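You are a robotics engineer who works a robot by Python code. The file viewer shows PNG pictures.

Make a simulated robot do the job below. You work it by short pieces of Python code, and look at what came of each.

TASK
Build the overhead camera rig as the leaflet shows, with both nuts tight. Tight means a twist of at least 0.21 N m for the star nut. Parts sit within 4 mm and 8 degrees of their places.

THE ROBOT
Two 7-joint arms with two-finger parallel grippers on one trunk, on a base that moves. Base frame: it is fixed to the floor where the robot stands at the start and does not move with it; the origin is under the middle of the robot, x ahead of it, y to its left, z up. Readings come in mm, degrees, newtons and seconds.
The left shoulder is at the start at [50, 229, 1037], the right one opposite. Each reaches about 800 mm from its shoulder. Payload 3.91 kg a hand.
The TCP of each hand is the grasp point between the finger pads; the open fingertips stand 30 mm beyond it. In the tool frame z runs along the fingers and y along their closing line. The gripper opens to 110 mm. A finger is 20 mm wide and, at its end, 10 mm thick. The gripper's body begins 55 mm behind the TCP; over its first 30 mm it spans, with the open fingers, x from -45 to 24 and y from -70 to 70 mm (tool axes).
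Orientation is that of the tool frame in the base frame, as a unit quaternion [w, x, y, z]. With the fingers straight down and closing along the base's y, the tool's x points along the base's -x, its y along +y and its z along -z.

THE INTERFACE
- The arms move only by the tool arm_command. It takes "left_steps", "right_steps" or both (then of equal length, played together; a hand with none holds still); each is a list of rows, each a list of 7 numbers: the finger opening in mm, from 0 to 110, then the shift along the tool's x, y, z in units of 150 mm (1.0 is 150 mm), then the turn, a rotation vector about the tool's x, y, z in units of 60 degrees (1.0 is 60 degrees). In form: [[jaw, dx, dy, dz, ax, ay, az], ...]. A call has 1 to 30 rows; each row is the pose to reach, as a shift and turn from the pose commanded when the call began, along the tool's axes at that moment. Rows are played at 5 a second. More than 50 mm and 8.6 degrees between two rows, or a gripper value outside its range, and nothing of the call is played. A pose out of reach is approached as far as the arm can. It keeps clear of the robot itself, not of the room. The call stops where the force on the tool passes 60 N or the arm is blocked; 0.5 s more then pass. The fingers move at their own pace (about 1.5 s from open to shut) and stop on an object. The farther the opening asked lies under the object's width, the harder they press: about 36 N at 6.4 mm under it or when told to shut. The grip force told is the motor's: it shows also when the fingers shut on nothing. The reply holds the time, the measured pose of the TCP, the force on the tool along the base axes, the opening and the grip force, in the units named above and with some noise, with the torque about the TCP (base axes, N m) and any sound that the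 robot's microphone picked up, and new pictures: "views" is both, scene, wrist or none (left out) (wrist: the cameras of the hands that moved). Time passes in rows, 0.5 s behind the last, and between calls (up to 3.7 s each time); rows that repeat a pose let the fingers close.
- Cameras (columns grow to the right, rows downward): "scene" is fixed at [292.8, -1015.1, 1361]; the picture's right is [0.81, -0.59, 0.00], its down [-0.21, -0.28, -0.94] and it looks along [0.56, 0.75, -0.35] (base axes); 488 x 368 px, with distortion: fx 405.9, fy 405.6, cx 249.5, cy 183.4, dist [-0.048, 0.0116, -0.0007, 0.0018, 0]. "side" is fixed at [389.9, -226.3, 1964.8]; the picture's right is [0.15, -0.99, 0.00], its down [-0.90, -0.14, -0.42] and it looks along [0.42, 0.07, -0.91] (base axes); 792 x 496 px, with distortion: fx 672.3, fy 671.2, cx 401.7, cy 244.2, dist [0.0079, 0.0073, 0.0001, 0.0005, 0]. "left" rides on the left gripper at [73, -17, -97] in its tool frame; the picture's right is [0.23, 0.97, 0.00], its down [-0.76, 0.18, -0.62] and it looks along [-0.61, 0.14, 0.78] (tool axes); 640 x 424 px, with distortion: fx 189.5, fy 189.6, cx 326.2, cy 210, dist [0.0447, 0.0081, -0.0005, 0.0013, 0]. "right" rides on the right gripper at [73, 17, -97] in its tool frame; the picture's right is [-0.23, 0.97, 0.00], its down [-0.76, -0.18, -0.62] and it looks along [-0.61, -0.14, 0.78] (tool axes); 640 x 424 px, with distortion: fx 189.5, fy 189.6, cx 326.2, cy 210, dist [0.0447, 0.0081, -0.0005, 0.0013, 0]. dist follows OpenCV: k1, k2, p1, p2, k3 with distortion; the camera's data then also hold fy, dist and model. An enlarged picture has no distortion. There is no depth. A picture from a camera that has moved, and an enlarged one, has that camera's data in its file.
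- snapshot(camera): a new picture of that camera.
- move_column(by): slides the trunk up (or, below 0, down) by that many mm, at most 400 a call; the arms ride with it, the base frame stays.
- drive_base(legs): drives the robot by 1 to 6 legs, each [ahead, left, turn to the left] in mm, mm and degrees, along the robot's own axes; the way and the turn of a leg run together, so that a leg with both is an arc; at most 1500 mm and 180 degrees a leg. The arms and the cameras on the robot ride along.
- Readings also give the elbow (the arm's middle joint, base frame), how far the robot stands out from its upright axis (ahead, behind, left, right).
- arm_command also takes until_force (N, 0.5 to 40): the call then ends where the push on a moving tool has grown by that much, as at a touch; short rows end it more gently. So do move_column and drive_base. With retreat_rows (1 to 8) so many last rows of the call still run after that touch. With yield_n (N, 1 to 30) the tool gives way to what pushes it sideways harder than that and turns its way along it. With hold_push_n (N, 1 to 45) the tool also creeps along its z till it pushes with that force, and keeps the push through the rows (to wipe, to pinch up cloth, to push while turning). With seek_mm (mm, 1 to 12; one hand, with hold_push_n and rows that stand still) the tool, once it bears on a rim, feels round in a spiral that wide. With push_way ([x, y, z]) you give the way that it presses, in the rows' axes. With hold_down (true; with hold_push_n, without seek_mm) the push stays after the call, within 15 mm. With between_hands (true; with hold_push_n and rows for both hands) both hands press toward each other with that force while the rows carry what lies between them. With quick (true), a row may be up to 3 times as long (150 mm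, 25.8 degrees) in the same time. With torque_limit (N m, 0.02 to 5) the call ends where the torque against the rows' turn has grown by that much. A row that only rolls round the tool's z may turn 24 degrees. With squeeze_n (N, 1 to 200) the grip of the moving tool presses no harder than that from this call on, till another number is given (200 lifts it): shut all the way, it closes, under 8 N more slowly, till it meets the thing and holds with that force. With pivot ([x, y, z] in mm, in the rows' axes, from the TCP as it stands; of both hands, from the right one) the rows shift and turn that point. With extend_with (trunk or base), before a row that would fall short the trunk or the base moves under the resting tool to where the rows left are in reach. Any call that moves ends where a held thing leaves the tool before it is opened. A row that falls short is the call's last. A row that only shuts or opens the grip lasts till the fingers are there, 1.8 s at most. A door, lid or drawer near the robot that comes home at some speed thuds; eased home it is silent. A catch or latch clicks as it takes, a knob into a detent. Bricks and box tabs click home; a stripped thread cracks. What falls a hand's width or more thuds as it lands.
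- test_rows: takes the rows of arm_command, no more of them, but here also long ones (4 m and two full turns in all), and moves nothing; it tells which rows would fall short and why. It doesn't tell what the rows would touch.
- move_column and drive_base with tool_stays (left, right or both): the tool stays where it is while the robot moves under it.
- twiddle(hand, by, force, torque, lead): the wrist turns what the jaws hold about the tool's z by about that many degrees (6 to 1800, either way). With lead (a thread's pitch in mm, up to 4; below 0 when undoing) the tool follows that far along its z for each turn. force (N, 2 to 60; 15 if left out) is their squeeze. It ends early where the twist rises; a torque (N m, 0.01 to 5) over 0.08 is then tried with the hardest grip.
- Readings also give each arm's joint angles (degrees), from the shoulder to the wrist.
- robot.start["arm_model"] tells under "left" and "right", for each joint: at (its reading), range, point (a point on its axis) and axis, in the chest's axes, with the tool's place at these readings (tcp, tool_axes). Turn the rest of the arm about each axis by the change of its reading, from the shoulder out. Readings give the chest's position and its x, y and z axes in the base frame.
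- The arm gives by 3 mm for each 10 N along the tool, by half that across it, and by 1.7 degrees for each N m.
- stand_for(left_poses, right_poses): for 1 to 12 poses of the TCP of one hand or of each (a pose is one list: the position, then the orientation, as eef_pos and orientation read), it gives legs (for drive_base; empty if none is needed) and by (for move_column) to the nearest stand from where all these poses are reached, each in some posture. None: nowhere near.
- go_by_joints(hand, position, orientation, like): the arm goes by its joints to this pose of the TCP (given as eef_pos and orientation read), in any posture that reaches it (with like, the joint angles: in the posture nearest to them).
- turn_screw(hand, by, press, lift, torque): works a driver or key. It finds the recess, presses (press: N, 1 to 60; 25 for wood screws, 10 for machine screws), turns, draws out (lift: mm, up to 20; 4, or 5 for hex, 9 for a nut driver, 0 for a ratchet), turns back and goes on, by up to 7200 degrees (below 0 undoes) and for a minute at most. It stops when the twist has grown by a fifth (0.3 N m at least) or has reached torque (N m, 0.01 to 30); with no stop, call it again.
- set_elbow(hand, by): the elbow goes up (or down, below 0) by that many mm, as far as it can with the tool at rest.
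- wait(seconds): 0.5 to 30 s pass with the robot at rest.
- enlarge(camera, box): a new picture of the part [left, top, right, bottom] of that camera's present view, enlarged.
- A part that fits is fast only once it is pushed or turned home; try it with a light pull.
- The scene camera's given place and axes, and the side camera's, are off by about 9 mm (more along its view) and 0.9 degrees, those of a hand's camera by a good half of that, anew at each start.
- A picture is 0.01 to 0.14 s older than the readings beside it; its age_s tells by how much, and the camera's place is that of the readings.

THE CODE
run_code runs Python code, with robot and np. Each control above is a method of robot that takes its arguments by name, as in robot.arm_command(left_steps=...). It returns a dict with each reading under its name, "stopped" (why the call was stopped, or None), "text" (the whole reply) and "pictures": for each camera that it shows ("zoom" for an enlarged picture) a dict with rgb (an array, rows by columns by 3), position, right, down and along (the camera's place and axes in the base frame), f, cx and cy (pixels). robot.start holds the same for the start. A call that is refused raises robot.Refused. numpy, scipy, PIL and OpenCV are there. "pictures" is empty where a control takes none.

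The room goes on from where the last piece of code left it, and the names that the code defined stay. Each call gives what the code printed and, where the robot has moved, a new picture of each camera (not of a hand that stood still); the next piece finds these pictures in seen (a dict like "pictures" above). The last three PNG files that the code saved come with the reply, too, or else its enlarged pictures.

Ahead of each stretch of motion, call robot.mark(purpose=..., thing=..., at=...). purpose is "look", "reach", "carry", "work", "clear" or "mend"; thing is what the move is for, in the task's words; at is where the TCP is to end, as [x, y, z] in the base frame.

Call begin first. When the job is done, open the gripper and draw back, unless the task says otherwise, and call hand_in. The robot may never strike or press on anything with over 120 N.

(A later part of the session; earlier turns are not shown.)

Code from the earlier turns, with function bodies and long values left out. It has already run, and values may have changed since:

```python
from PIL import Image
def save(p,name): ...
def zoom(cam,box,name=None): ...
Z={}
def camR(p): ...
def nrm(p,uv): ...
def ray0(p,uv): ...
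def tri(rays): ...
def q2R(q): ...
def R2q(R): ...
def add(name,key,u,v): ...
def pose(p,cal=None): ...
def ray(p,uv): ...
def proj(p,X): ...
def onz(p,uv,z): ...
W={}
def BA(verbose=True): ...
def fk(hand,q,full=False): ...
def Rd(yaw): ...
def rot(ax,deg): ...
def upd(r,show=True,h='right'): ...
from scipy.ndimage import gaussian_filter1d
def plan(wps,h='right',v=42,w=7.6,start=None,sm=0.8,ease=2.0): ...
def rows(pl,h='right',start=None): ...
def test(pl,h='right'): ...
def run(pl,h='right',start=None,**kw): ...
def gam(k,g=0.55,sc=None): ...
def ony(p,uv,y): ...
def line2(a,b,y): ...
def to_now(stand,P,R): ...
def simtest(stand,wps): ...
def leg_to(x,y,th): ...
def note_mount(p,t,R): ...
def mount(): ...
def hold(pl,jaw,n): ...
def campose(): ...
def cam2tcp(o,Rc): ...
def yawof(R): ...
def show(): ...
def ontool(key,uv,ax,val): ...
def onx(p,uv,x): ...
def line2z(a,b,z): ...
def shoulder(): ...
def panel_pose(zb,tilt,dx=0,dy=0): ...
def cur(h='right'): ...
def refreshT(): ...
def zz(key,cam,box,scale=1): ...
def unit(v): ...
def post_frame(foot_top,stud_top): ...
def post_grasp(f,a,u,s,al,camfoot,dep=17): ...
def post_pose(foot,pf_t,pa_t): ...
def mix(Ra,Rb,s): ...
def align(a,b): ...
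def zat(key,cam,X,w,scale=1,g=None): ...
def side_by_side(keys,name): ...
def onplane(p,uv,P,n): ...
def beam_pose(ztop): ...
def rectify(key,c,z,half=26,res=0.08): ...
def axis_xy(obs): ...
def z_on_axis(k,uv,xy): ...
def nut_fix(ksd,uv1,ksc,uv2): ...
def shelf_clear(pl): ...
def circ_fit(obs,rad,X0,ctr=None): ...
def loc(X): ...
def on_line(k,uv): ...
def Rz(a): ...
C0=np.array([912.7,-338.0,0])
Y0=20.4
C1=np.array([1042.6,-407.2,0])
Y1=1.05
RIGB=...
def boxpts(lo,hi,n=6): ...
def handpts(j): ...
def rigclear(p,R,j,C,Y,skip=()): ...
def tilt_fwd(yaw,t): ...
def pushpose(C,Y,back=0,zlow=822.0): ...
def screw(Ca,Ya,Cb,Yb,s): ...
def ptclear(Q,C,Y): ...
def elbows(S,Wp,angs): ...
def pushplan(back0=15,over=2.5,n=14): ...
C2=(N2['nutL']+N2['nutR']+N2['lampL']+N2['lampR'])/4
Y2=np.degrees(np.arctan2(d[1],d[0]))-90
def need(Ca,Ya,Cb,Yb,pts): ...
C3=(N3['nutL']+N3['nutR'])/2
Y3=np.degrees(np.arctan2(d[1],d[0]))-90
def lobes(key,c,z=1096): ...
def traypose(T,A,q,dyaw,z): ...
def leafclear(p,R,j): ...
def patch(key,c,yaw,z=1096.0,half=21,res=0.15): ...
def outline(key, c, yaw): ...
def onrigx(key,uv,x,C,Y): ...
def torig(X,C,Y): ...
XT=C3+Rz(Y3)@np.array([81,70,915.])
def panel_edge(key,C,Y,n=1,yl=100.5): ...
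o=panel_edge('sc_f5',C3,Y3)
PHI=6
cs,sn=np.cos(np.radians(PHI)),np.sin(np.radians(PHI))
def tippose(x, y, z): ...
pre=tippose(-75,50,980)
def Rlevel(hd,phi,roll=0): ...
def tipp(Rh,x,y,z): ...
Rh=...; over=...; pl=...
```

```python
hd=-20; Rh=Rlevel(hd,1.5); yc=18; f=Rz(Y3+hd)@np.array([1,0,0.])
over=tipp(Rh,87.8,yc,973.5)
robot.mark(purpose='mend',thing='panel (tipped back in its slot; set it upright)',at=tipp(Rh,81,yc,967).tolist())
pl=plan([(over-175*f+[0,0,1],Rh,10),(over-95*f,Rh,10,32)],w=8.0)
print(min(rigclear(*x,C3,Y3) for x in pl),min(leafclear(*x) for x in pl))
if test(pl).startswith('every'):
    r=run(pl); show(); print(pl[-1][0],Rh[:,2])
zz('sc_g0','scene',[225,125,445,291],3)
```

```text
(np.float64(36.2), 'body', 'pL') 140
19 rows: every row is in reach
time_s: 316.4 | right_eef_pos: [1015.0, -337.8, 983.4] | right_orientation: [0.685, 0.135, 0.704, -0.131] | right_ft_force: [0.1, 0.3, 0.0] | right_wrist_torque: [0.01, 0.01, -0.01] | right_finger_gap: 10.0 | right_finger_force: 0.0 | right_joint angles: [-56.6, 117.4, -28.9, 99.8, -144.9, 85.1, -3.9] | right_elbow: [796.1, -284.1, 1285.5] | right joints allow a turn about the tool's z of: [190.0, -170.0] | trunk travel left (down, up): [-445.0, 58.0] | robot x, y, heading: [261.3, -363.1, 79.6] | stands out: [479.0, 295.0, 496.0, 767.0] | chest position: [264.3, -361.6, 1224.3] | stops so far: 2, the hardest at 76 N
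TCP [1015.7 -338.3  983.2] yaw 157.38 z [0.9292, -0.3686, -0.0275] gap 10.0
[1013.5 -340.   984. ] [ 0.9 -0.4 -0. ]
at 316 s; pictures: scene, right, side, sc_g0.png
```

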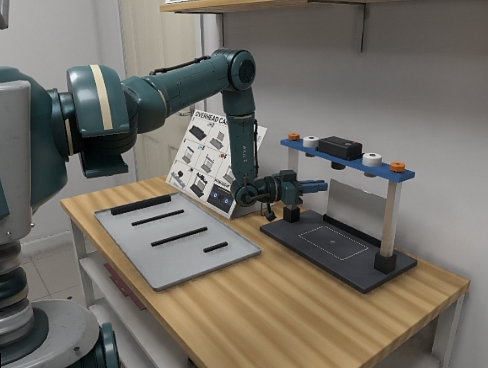

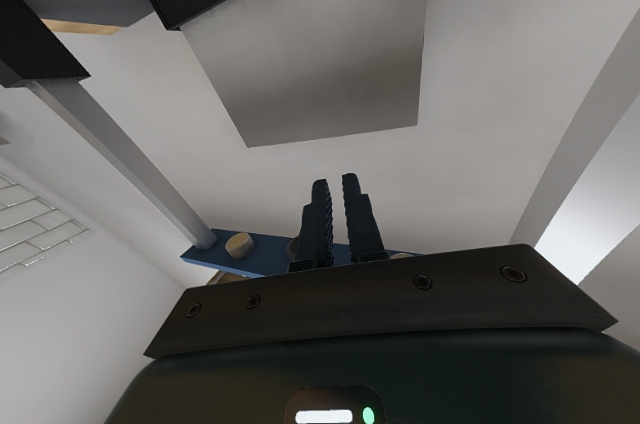

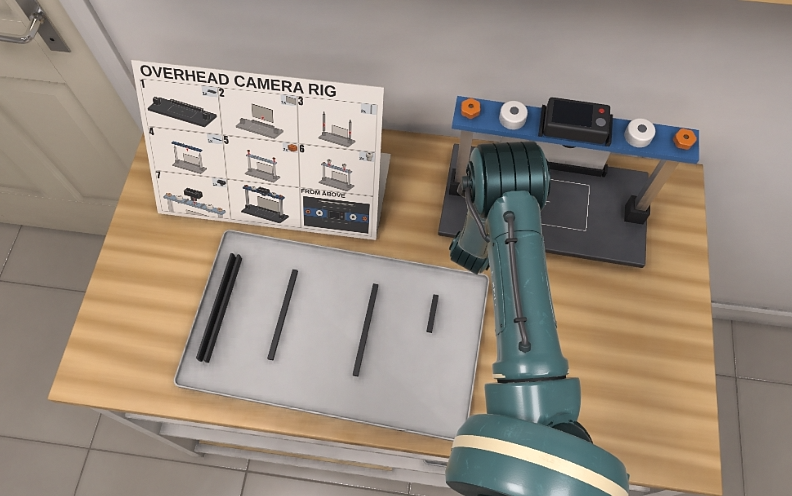

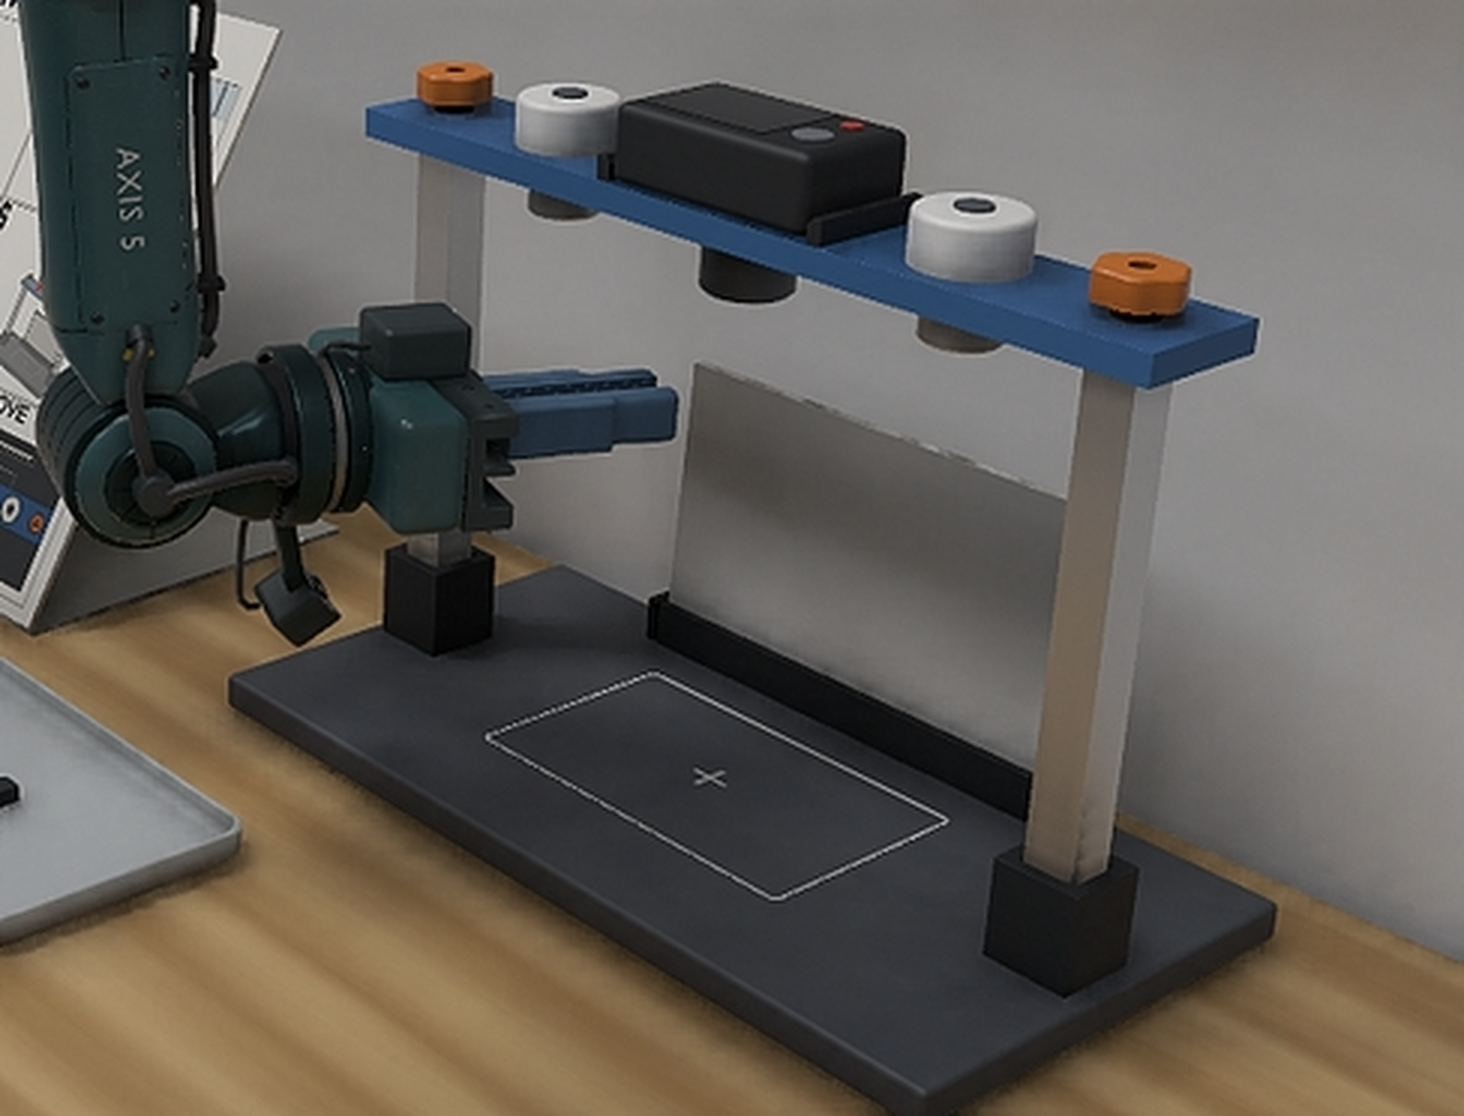

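```python
P,R=cur()
pl=plan([(over,Rh,10)],v=22)
pl+= [(over-[0,0,d_],Rh,10) for d_ in (1.5,3,4,5,5.8,6.6,7.4,8.2,9,9.8,10.5)]
if test(pl).startswith('every'):
    r=run(pl,until_force=3); show()
    P,R=cur(); print(torig(P+R@np.array([10,0,18.]),C3,Y3))
    zat('sc_g1','scene',C3+Rz(Y3)@np.array([81,70,925.]),82,3,0.8); panel_edge('sc_g1',C3,Y3)
```

```text
18 rows: every row is in reach
time_s: 322.2 | right_eef_pos: [1100.8, -374.0, 978.6] | right_orientation: [0.686, 0.131, 0.705, -0.126] | right_ft_force: [0.8, 0.5, 0.9] | right_wrist_torque: [-0.02, -0.01, 0.0] | right_finger_gap: 10.0 | right_finger_force: 0.1 | right_joint angles: [-52.1, 106.5, -31.5, 80.7, -154.1, 73.0, -13.0] | right_elbow: [806.0, -340.4, 1258.5] | right joints allow a turn about the tool's z of: [190.0, -160.0] | trunk travel left (down, up): [-445.0, 58.0] | robot x, y, heading: [261.3, -363.1, 79.6] | stands out: [479.0, 295.0, 496.0, 857.0] | chest position: [265.4, -362.4, 1224.2] | stops so far: 2, the hardest at 76 N | stopped in row 14 (right hand): the force on the tool changed by as much as was asked; the commanded pose now lies on the row's line, as far along as the tool got
STOPPED: stopped in row 14 (right hand): the force on the tool changed by as much as was asked; the commanded pose now lies on the row's line, as far along as the tool got
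TCP [1101.2 -374.1  978.9] yaw 155.61 z [0.9333, -0.3579, -0.0282] gap 10.0
[ 87.   18.6 968.4]
lean deg 2.12 front face x at z 838/857/902/967: [84.  84.8 86.4 88.8] n 17 res 7.36
at 322 s; pictures: scene, right, side, sc_g1.png
```

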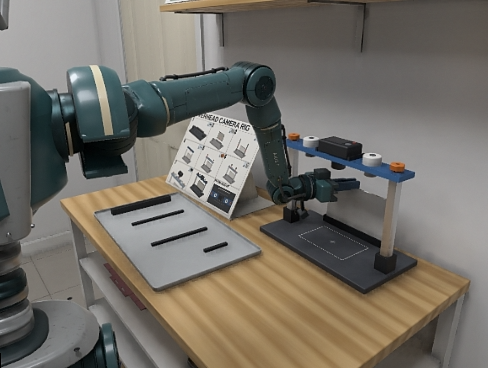

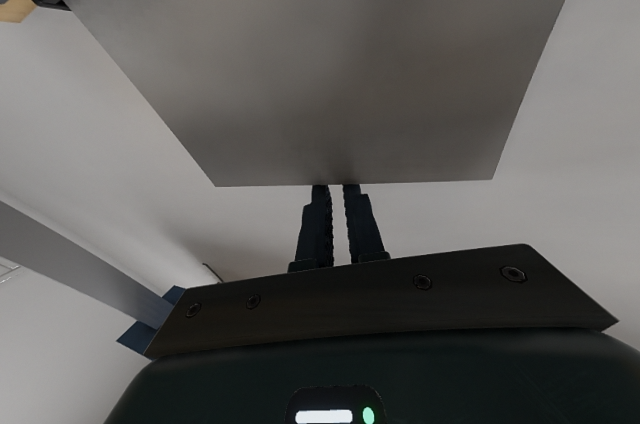

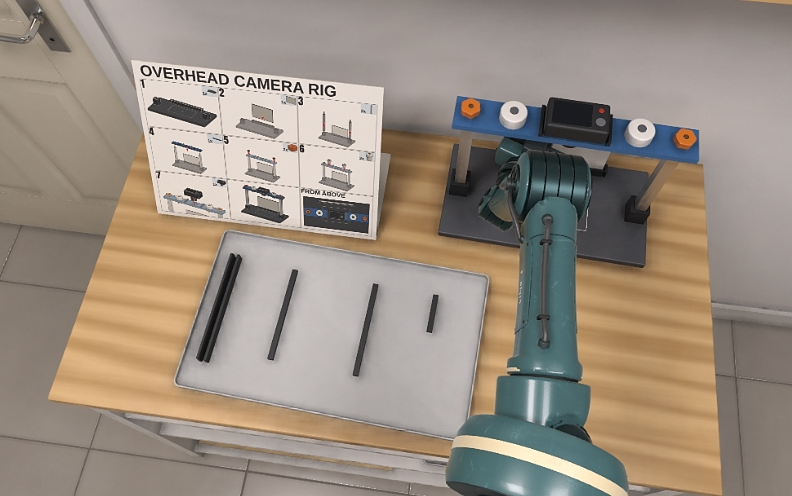

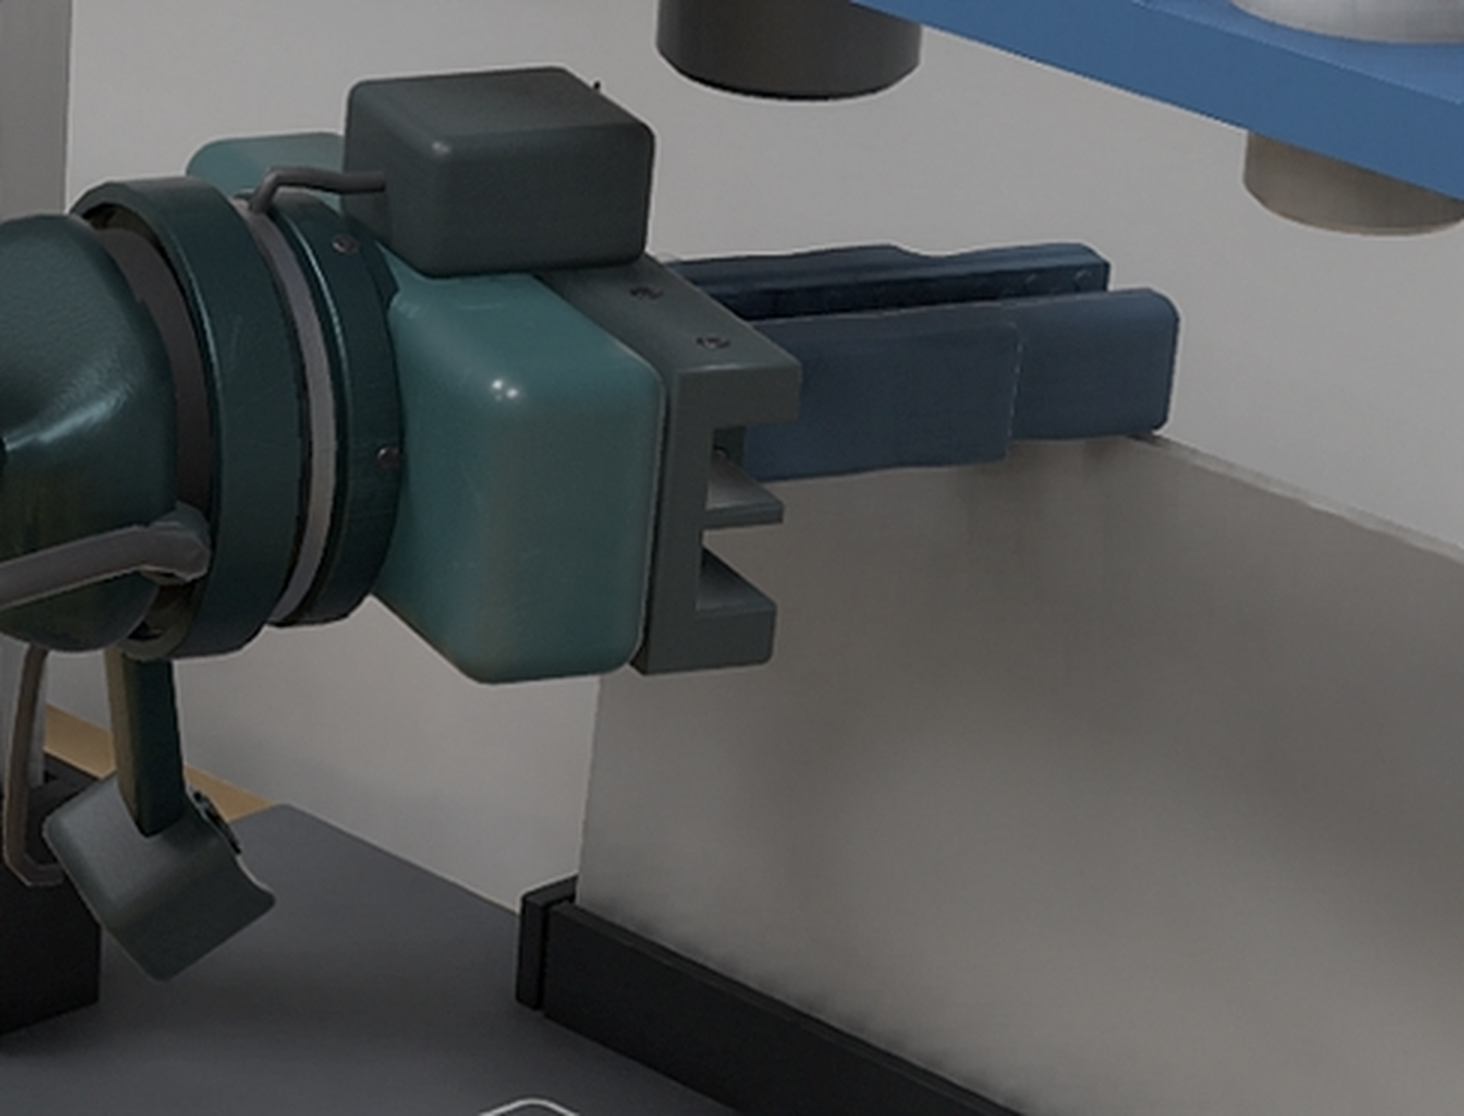

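```python
def topedge(key,ys=np.arange(-52,-14,4.)):
    p=Z[key]; s=p['scale']; G=p['rgb'].astype(float).mean(2); out=[]
    for y in ys:
        u0,v0=(proj(key,C3+Rz(Y3)@np.array([82,y,966.8]))[0]+.5)/s-.5
        u=int(round(u0)); vs=np.arange(int(v0)-10,int(v0)+12); col=G[vs,u-1:u+2].mean(1); gr=-np.gradient(gaussian_filter1d(col,0.6)); i=np.argmax(gr[1:-1])+1
        v=vs[i]+0.5*(gr[i-1]-gr[i+1])/(gr[i-1]-2*gr[i]+gr[i+1]); out.append(torig(onz(key,((u+.5)*s-.5,(v+.5)*s-.5),966.8),C3,Y3)[0])
    return np.median(out),out
print(topedge('sc_g1'),topedge('sc_f5')[0])
P,R=cur(); exr=Rz(Y3)@np.array([1,0,0.])
pl=[(P-[0,0,dz_]-dx_*exr,R,10) for dz_,dx_ in ((0.8,0),(1.3,0.2),(1.3,1.2),(1.3,2.8),(1.3,4.6),(1.3,6.2),(1.3,7.2))]
r=run(pl); show()
zat('sc_g2','scene',C3+Rz(Y3)@np.array([81,70,925.]),82,3,0.8); print(topedge('sc_g2'))
```

```text
(np.float64(86.85), [np.float64(86.3), np.float64(91.8), np.float64(86.4), np.float64(87.1), np.float64(86.6), np.float64(87.1), np.float64(86.4), np.float64(86.6), np.float64(91.9), np.float64(91.8)]) 86.7
time_s: 323.8 | right_eef_pos: [1093.7, -373.6, 977.5] | right_orientation: [0.688, 0.131, 0.702, -0.127] | right_ft_force: [-0.4, -0.1, 4.4] | right_wrist_torque: [-0.1, -0.09, -0.03] | right_finger_gap: 10.4 | right_finger_force: 0.3 | right_joint angles: [-52.0, 106.7, -31.6, 82.0, -154.1, 74.4, -12.4] | right_elbow: [807.3, -335.7, 1260.8] | right joints allow a turn about the tool's z of: [190.0, -170.0] | trunk travel left (down, up): [-445.0, 58.0] | robot x, y, heading: [261.3, -363.1, 79.6] | stands out: [479.0, 295.0, 496.0, 851.0] | chest position: [264.9, -362.4, 1224.3] | stops so far: 2, the hardest at 76 N
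TCP [1094.1 -373.8  978.6] yaw 156.39 z [0.9331, -0.3591, -0.0209] gap 10.4
(np.float64(85.15), [np.float64(85.1), np.float64(85.2), np.float64(85.1), np.float64(85.0), np.float64(85.2), np.float64(85.2), np.float64(85.2), np.float64(85.1), np.float64(85.1), np.float64(85.2)])
at 324 s; pictures: scene, right, side, sc_g2.png
```

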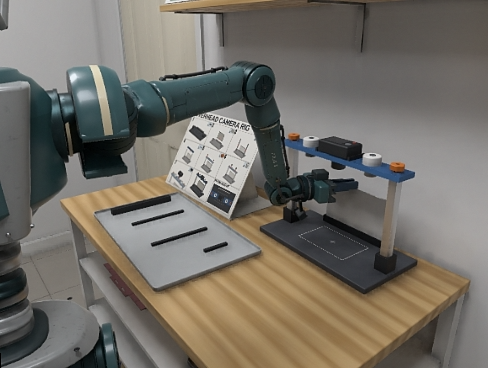

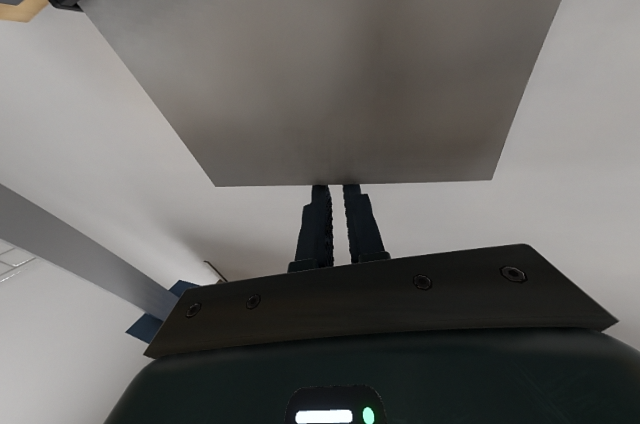

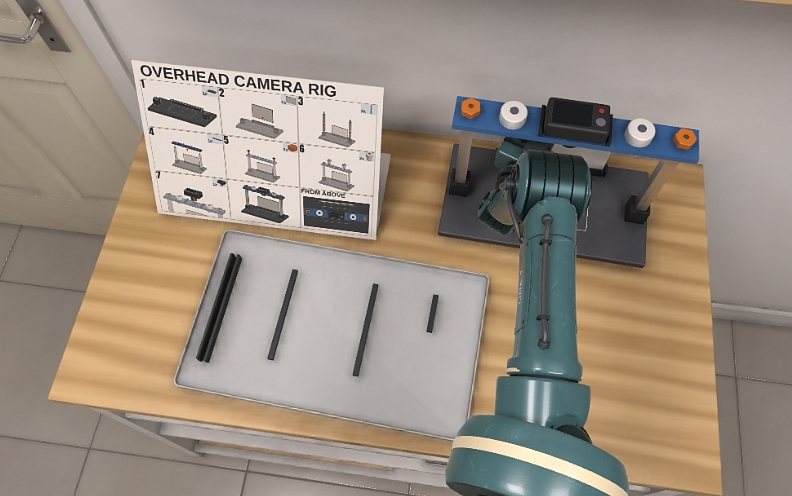

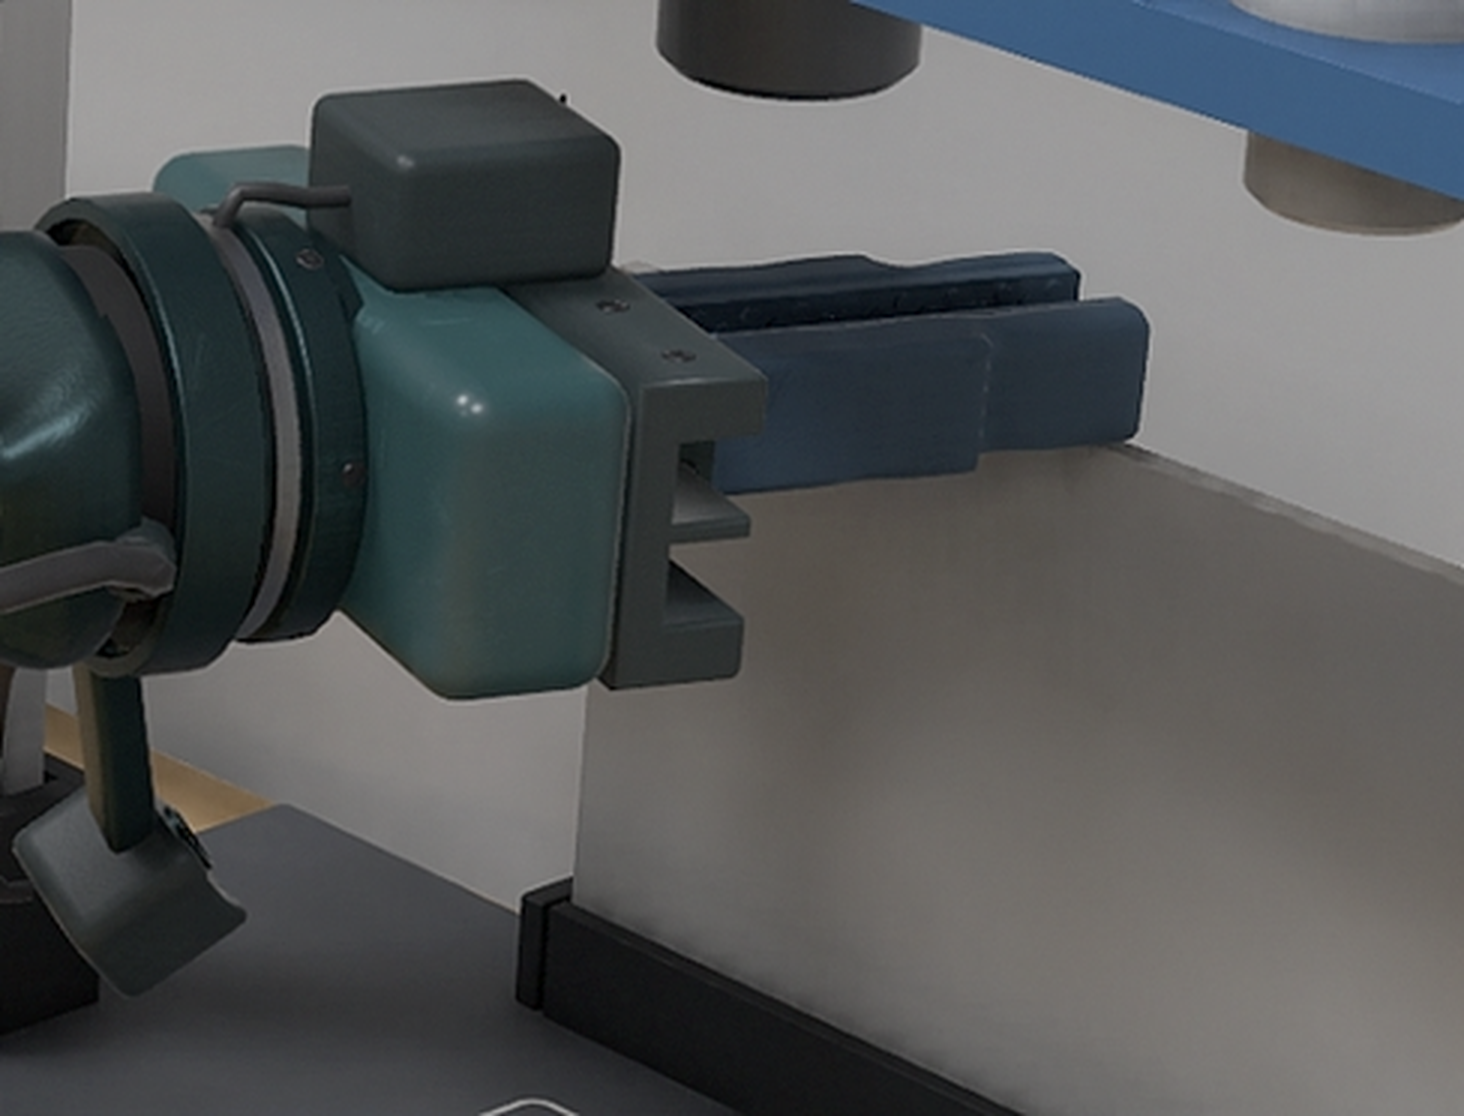

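```python
last=pl[-1][:2]
endp=last[0]+[0,0,7]-250*f
robot.mark(purpose='clear',thing='panel and finished camera rig',at=endp.tolist())
pl=[(last[0]+[0,0,dz_],last[1],10) for dz_ in (0.6,1.3,2.2,3.5,5.5,7)]
r=run(pl,start=last); show()
zat('sc_g3','scene',C3+Rz(Y3)@np.array([81,70,925.]),82,2,0.8); print(topedge('sc_g3'))
```

```text
time_s: 325.3 | right_eef_pos: [1093.2, -371.9, 983.2] | right_orientation: [0.686, 0.131, 0.705, -0.126] | right_ft_force: [-0.1, 0.5, 0.0] | right_wrist_torque: [-0.04, -0.01, 0.03] | right_finger_gap: 10.0 | right_finger_force: 0.1 | right_joint angles: [-50.6, 108.5, -34.2, 83.3, -153.0, 73.5, -11.3] | right_elbow: [804.7, -329.5, 1262.0] | right joints allow a turn about the tool's z of: [190.0, -170.0] | trunk travel left (down, up): [-445.0, 58.0] | robot x, y, heading: [261.3, -363.1, 79.6] | stands out: [479.0, 295.0, 496.0, 851.0] | chest position: [265.5, -362.4, 1224.3] | stops so far: 2, the hardest at 76 N
TCP [1094.1 -372.   983.9] yaw 154.55 z [0.9332, -0.3584, -0.0278] gap 10.0
(np.float64(84.2), [np.float64(84.4), np.float64(84.3), np.float64(84.4), np.float64(84.2), np.float64(84.2), np.float64(84.2), np.float64(84.2), np.float64(84.2), np.float64(84.1), np.float64(84.3)])
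at 325 s; pictures: scene, right, side, sc_g3.png
```

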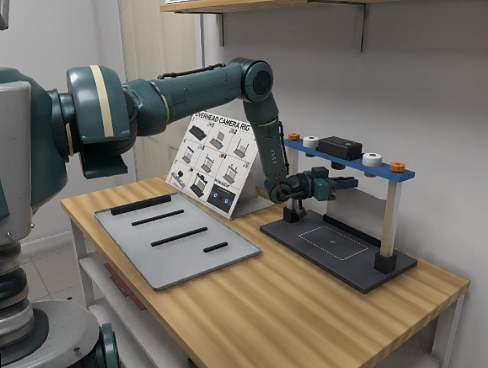

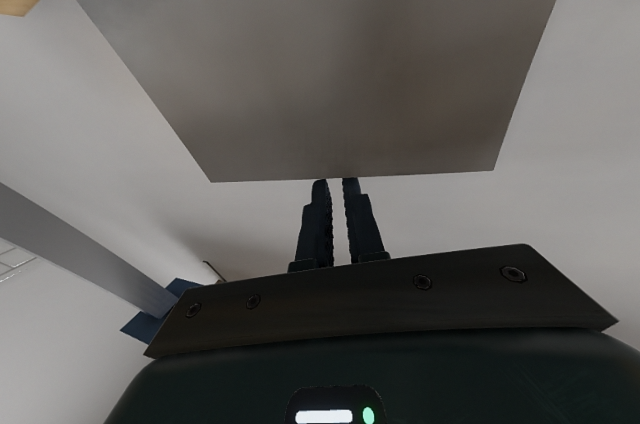

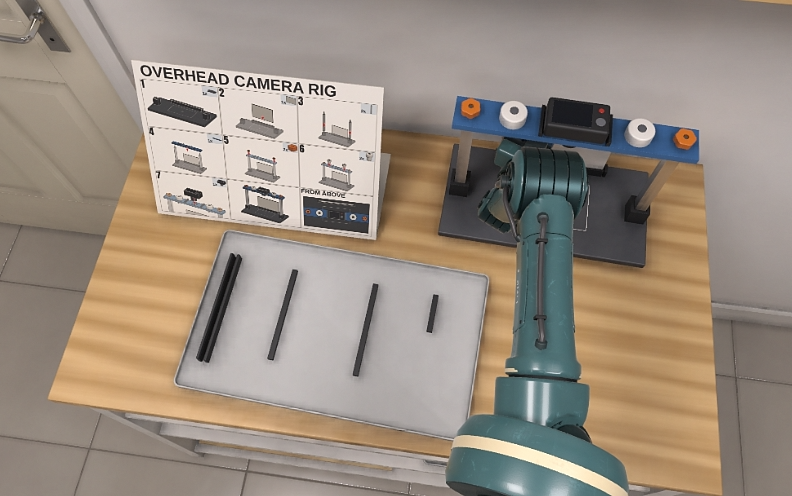

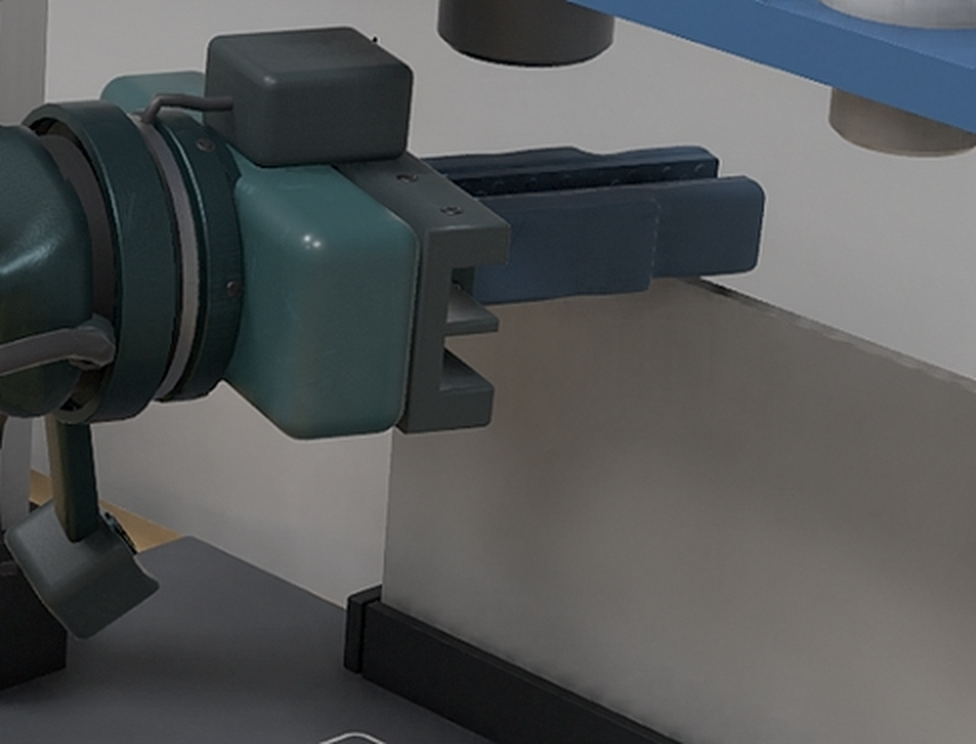

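```python
P,R=cur()
endp=P+[0,0,12]-235*f
pl=plan([(P+[0,0,2]-25*f,R,10,12),(P+[0,0,3]-150*f,R,10,30),(endp,Rlevel(hd,15),80,30)],sm=0.5)
print([rigclear(*x,C3,Y3)[0] for x in pl],min(leafclear(*x) for x in pl))
robot.mark(purpose='clear',thing='finished camera rig',at=endp.tolist())
if test(pl).startswith('every'):
    r=run(pl); show()
    zat('sc_h1','scene',XT,82,2,0.8); panel_edge('sc_h1',C3,Y3)
    zz('sc_h2','scene',[240,125,460,291],3); zz('sd_h2','side',[440,75,720,250],2)
```

```text
[np.float64(6.2), np.float64(6.9), np.float64(8.7), np.float64(18.4), np.float64(27.4), np.float64(44.0), np.float64(55.4), np.float64(62.4), np.float64(74.5), np.float64(85.5), np.float64(97.0), np.float64(101.6)] 150
12 rows: every row is in reach
time_s: 328.2 | right_eef_pos: [875.6, -287.5, 994.3] | right_orientation: [0.601, 0.147, 0.778, -0.114] | right_ft_force: [0.5, 0.4, -1.0] | right_wrist_torque: [-0.01, 0.01, 0.04] | right_finger_gap: 80.3 | right_finger_force: 0.0 | right_joint angles: [-38.9, 117.5, -24.7, 127.8, -139.1, 100.3, -7.0] | right_elbow: [791.5, -306.7, 1320.0] | right joints allow a turn about the tool's z of: [200.0, -180.0] | trunk travel left (down, up): [-445.0, 58.0] | robot x, y, heading: [261.3, -363.1, 79.6] | stands out: [479.0, 295.0, 496.0, 628.0] | chest position: [265.5, -362.4, 1224.2] | stops so far: 2, the hardest at 76 N
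TCP [ 876.2 -287.5  995.8] yaw 158.58 z [0.9005, -0.3527, -0.2542] gap 80.3
lean deg 0.11 front face x at z 838/857/902/967: [78.7 78.7 78.8 79. ] n 17 res 0.06
at 328 s; pictures: scene, right, side, sc_h1.png, sc_h2.png, sd_h2.png
```

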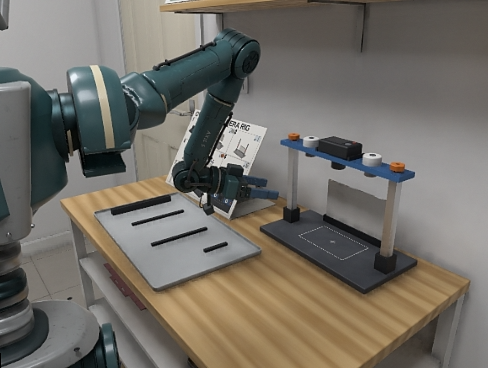

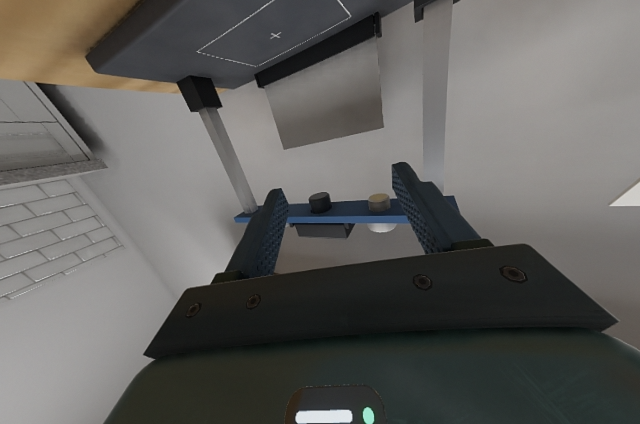

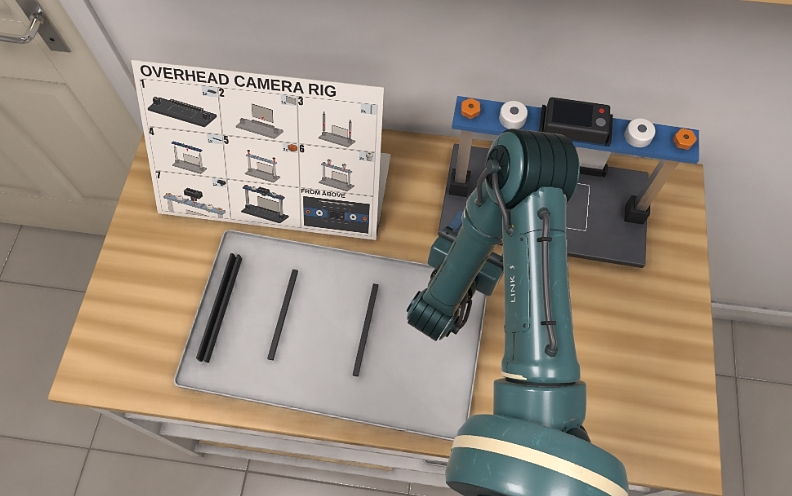

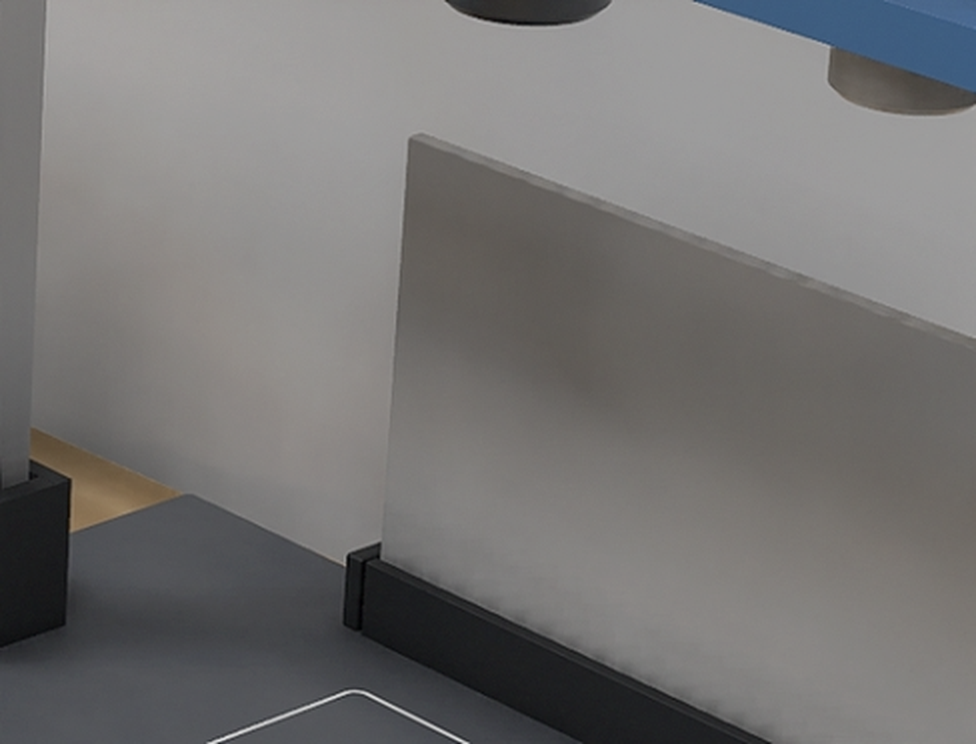

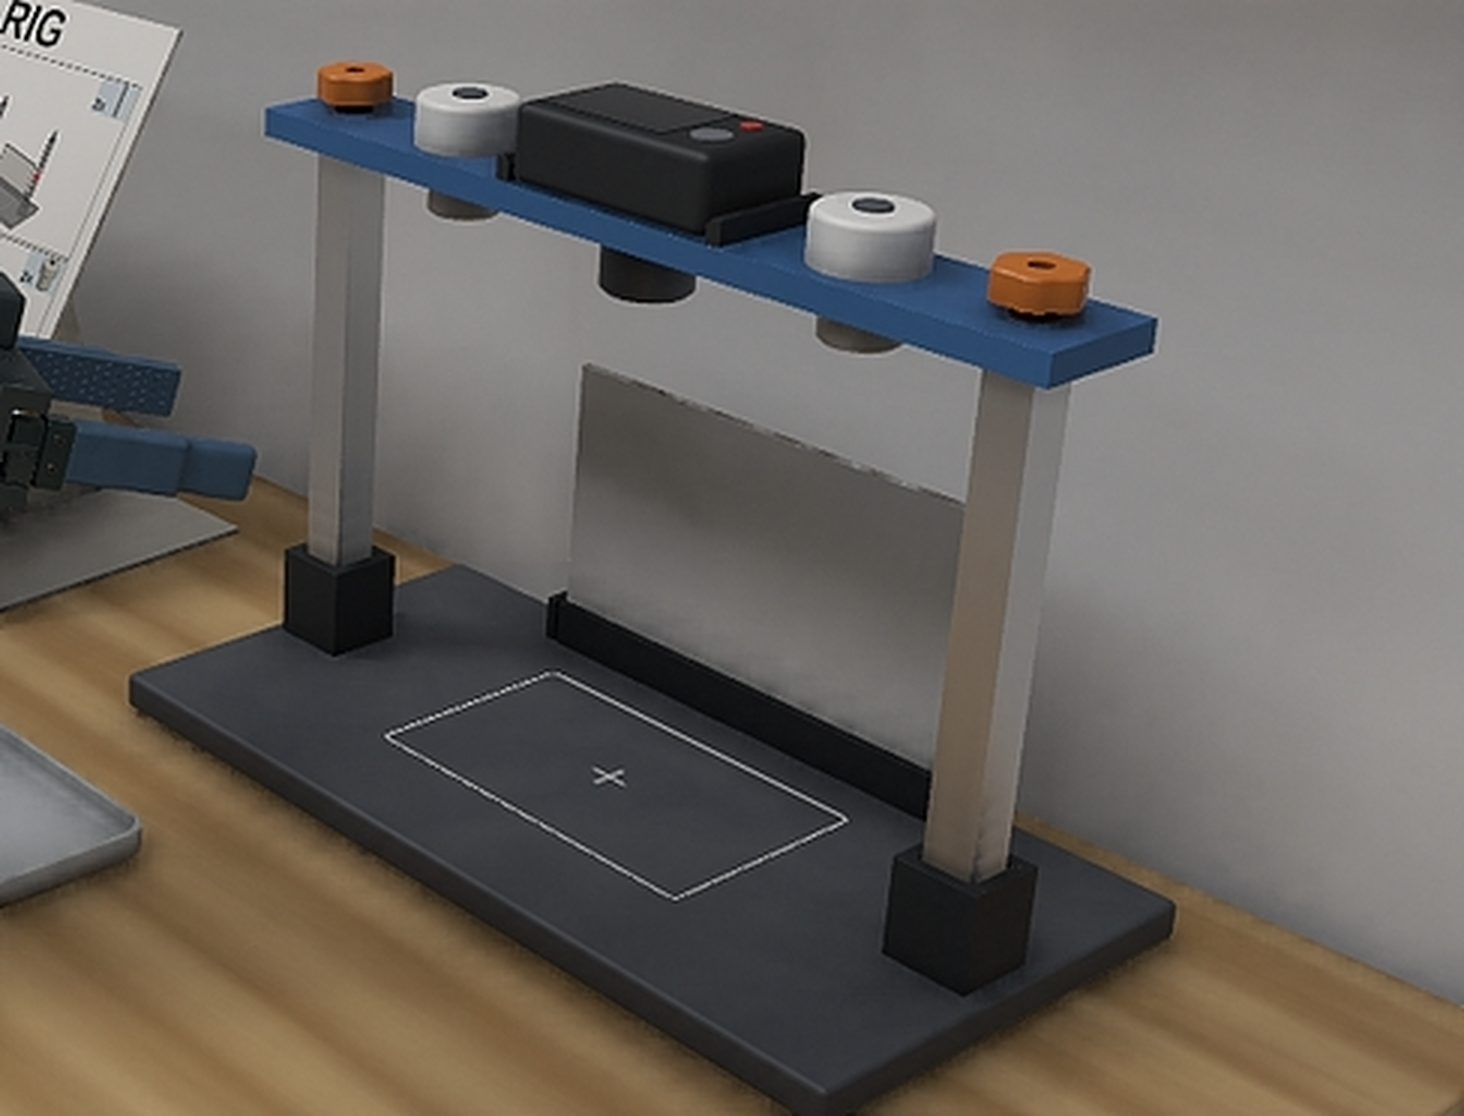

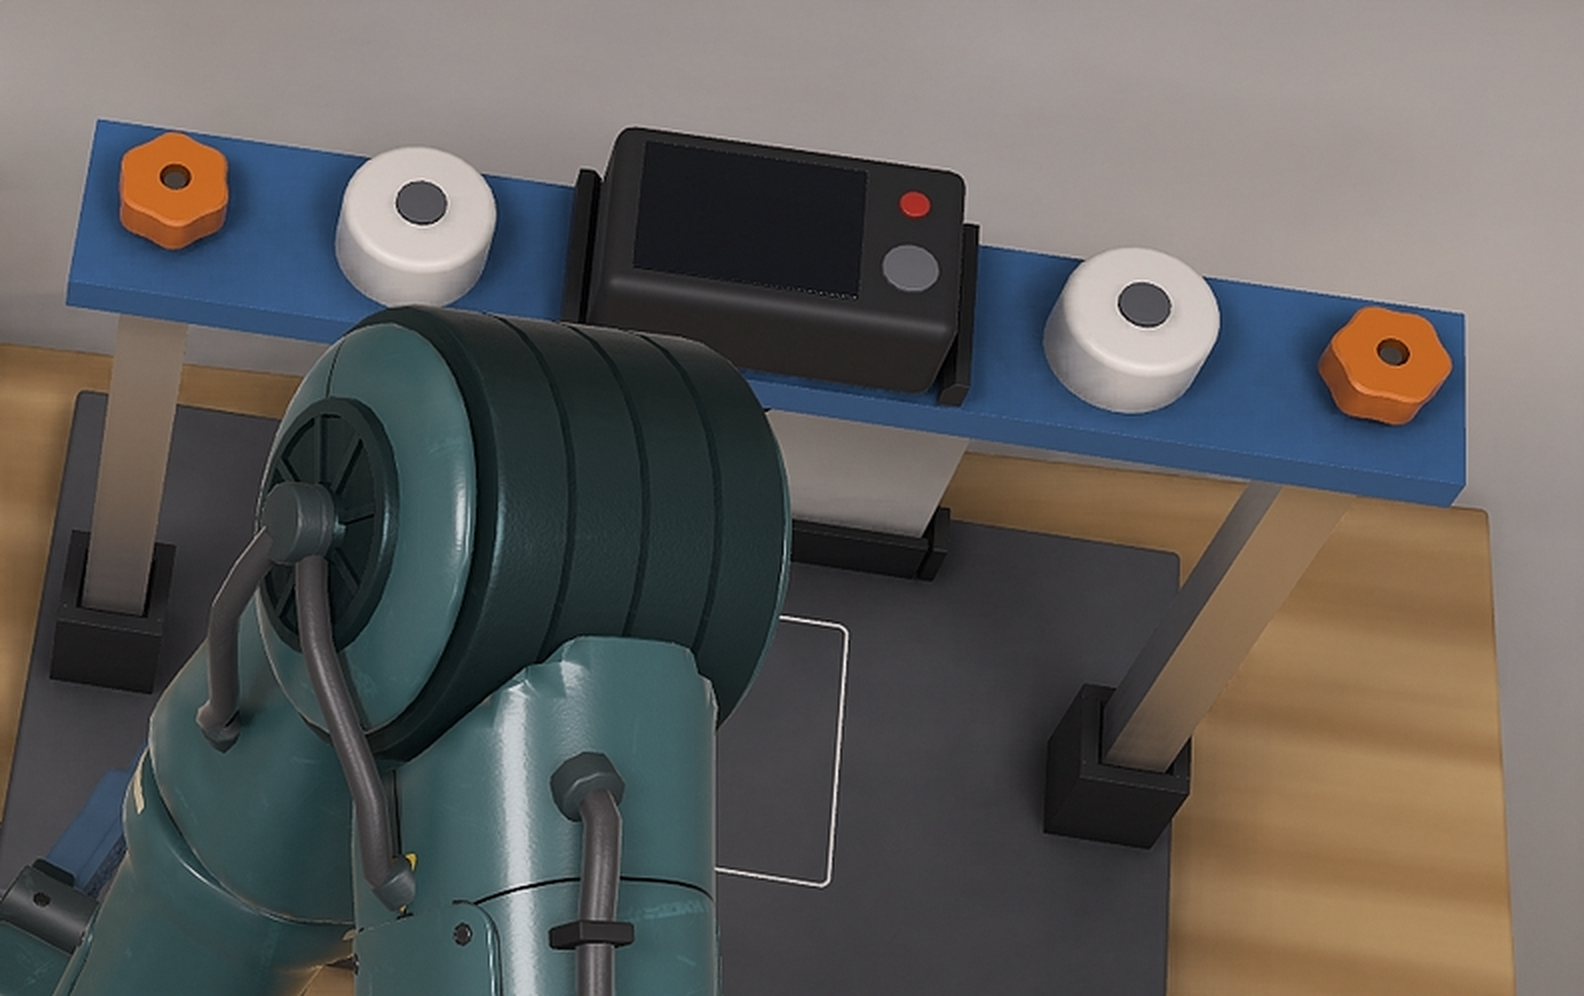

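```python
zat('sd_h3','side',C3+[0,0,1095],132,2)
zat('sc_h3','scene',C3+[0,0,1080],82,3)
from PIL import ImageDraw
for k in ('sd_h3','sc_h3'):
    s=Z[k]['scale']; a_=(255*(Z[k]['rgb']/255.)**0.6).astype(np.uint8); im=Image.fromarray(a_).resize((a_.shape[1]*s,a_.shape[0]*s),Image.LANCZOS); dr=ImageDraw.Draw(im)
    def L(pts,col): dr.line([tuple(u) for u in proj(k,C3+np.array(pts,float)@Rz(Y3).T)],fill=col,width=1)
    for z_ in (1079.5,1110.5): L([(-27,-48,z_),(27,-48,z_),(27,48,z_),(-27,48,z_),(-27,-48,z_)],(0,255,0))
    t=np.linspace(0,2*np.pi,60); L(np.c_[18*np.cos(t),18*np.sin(t),1045.5+0*t],(255,255,0))
    im.save(k+'_o.png')
```

```text
at 328 s; pictures: sc_h3.png, sd_h3_o.png, sc_h3_o.png
```

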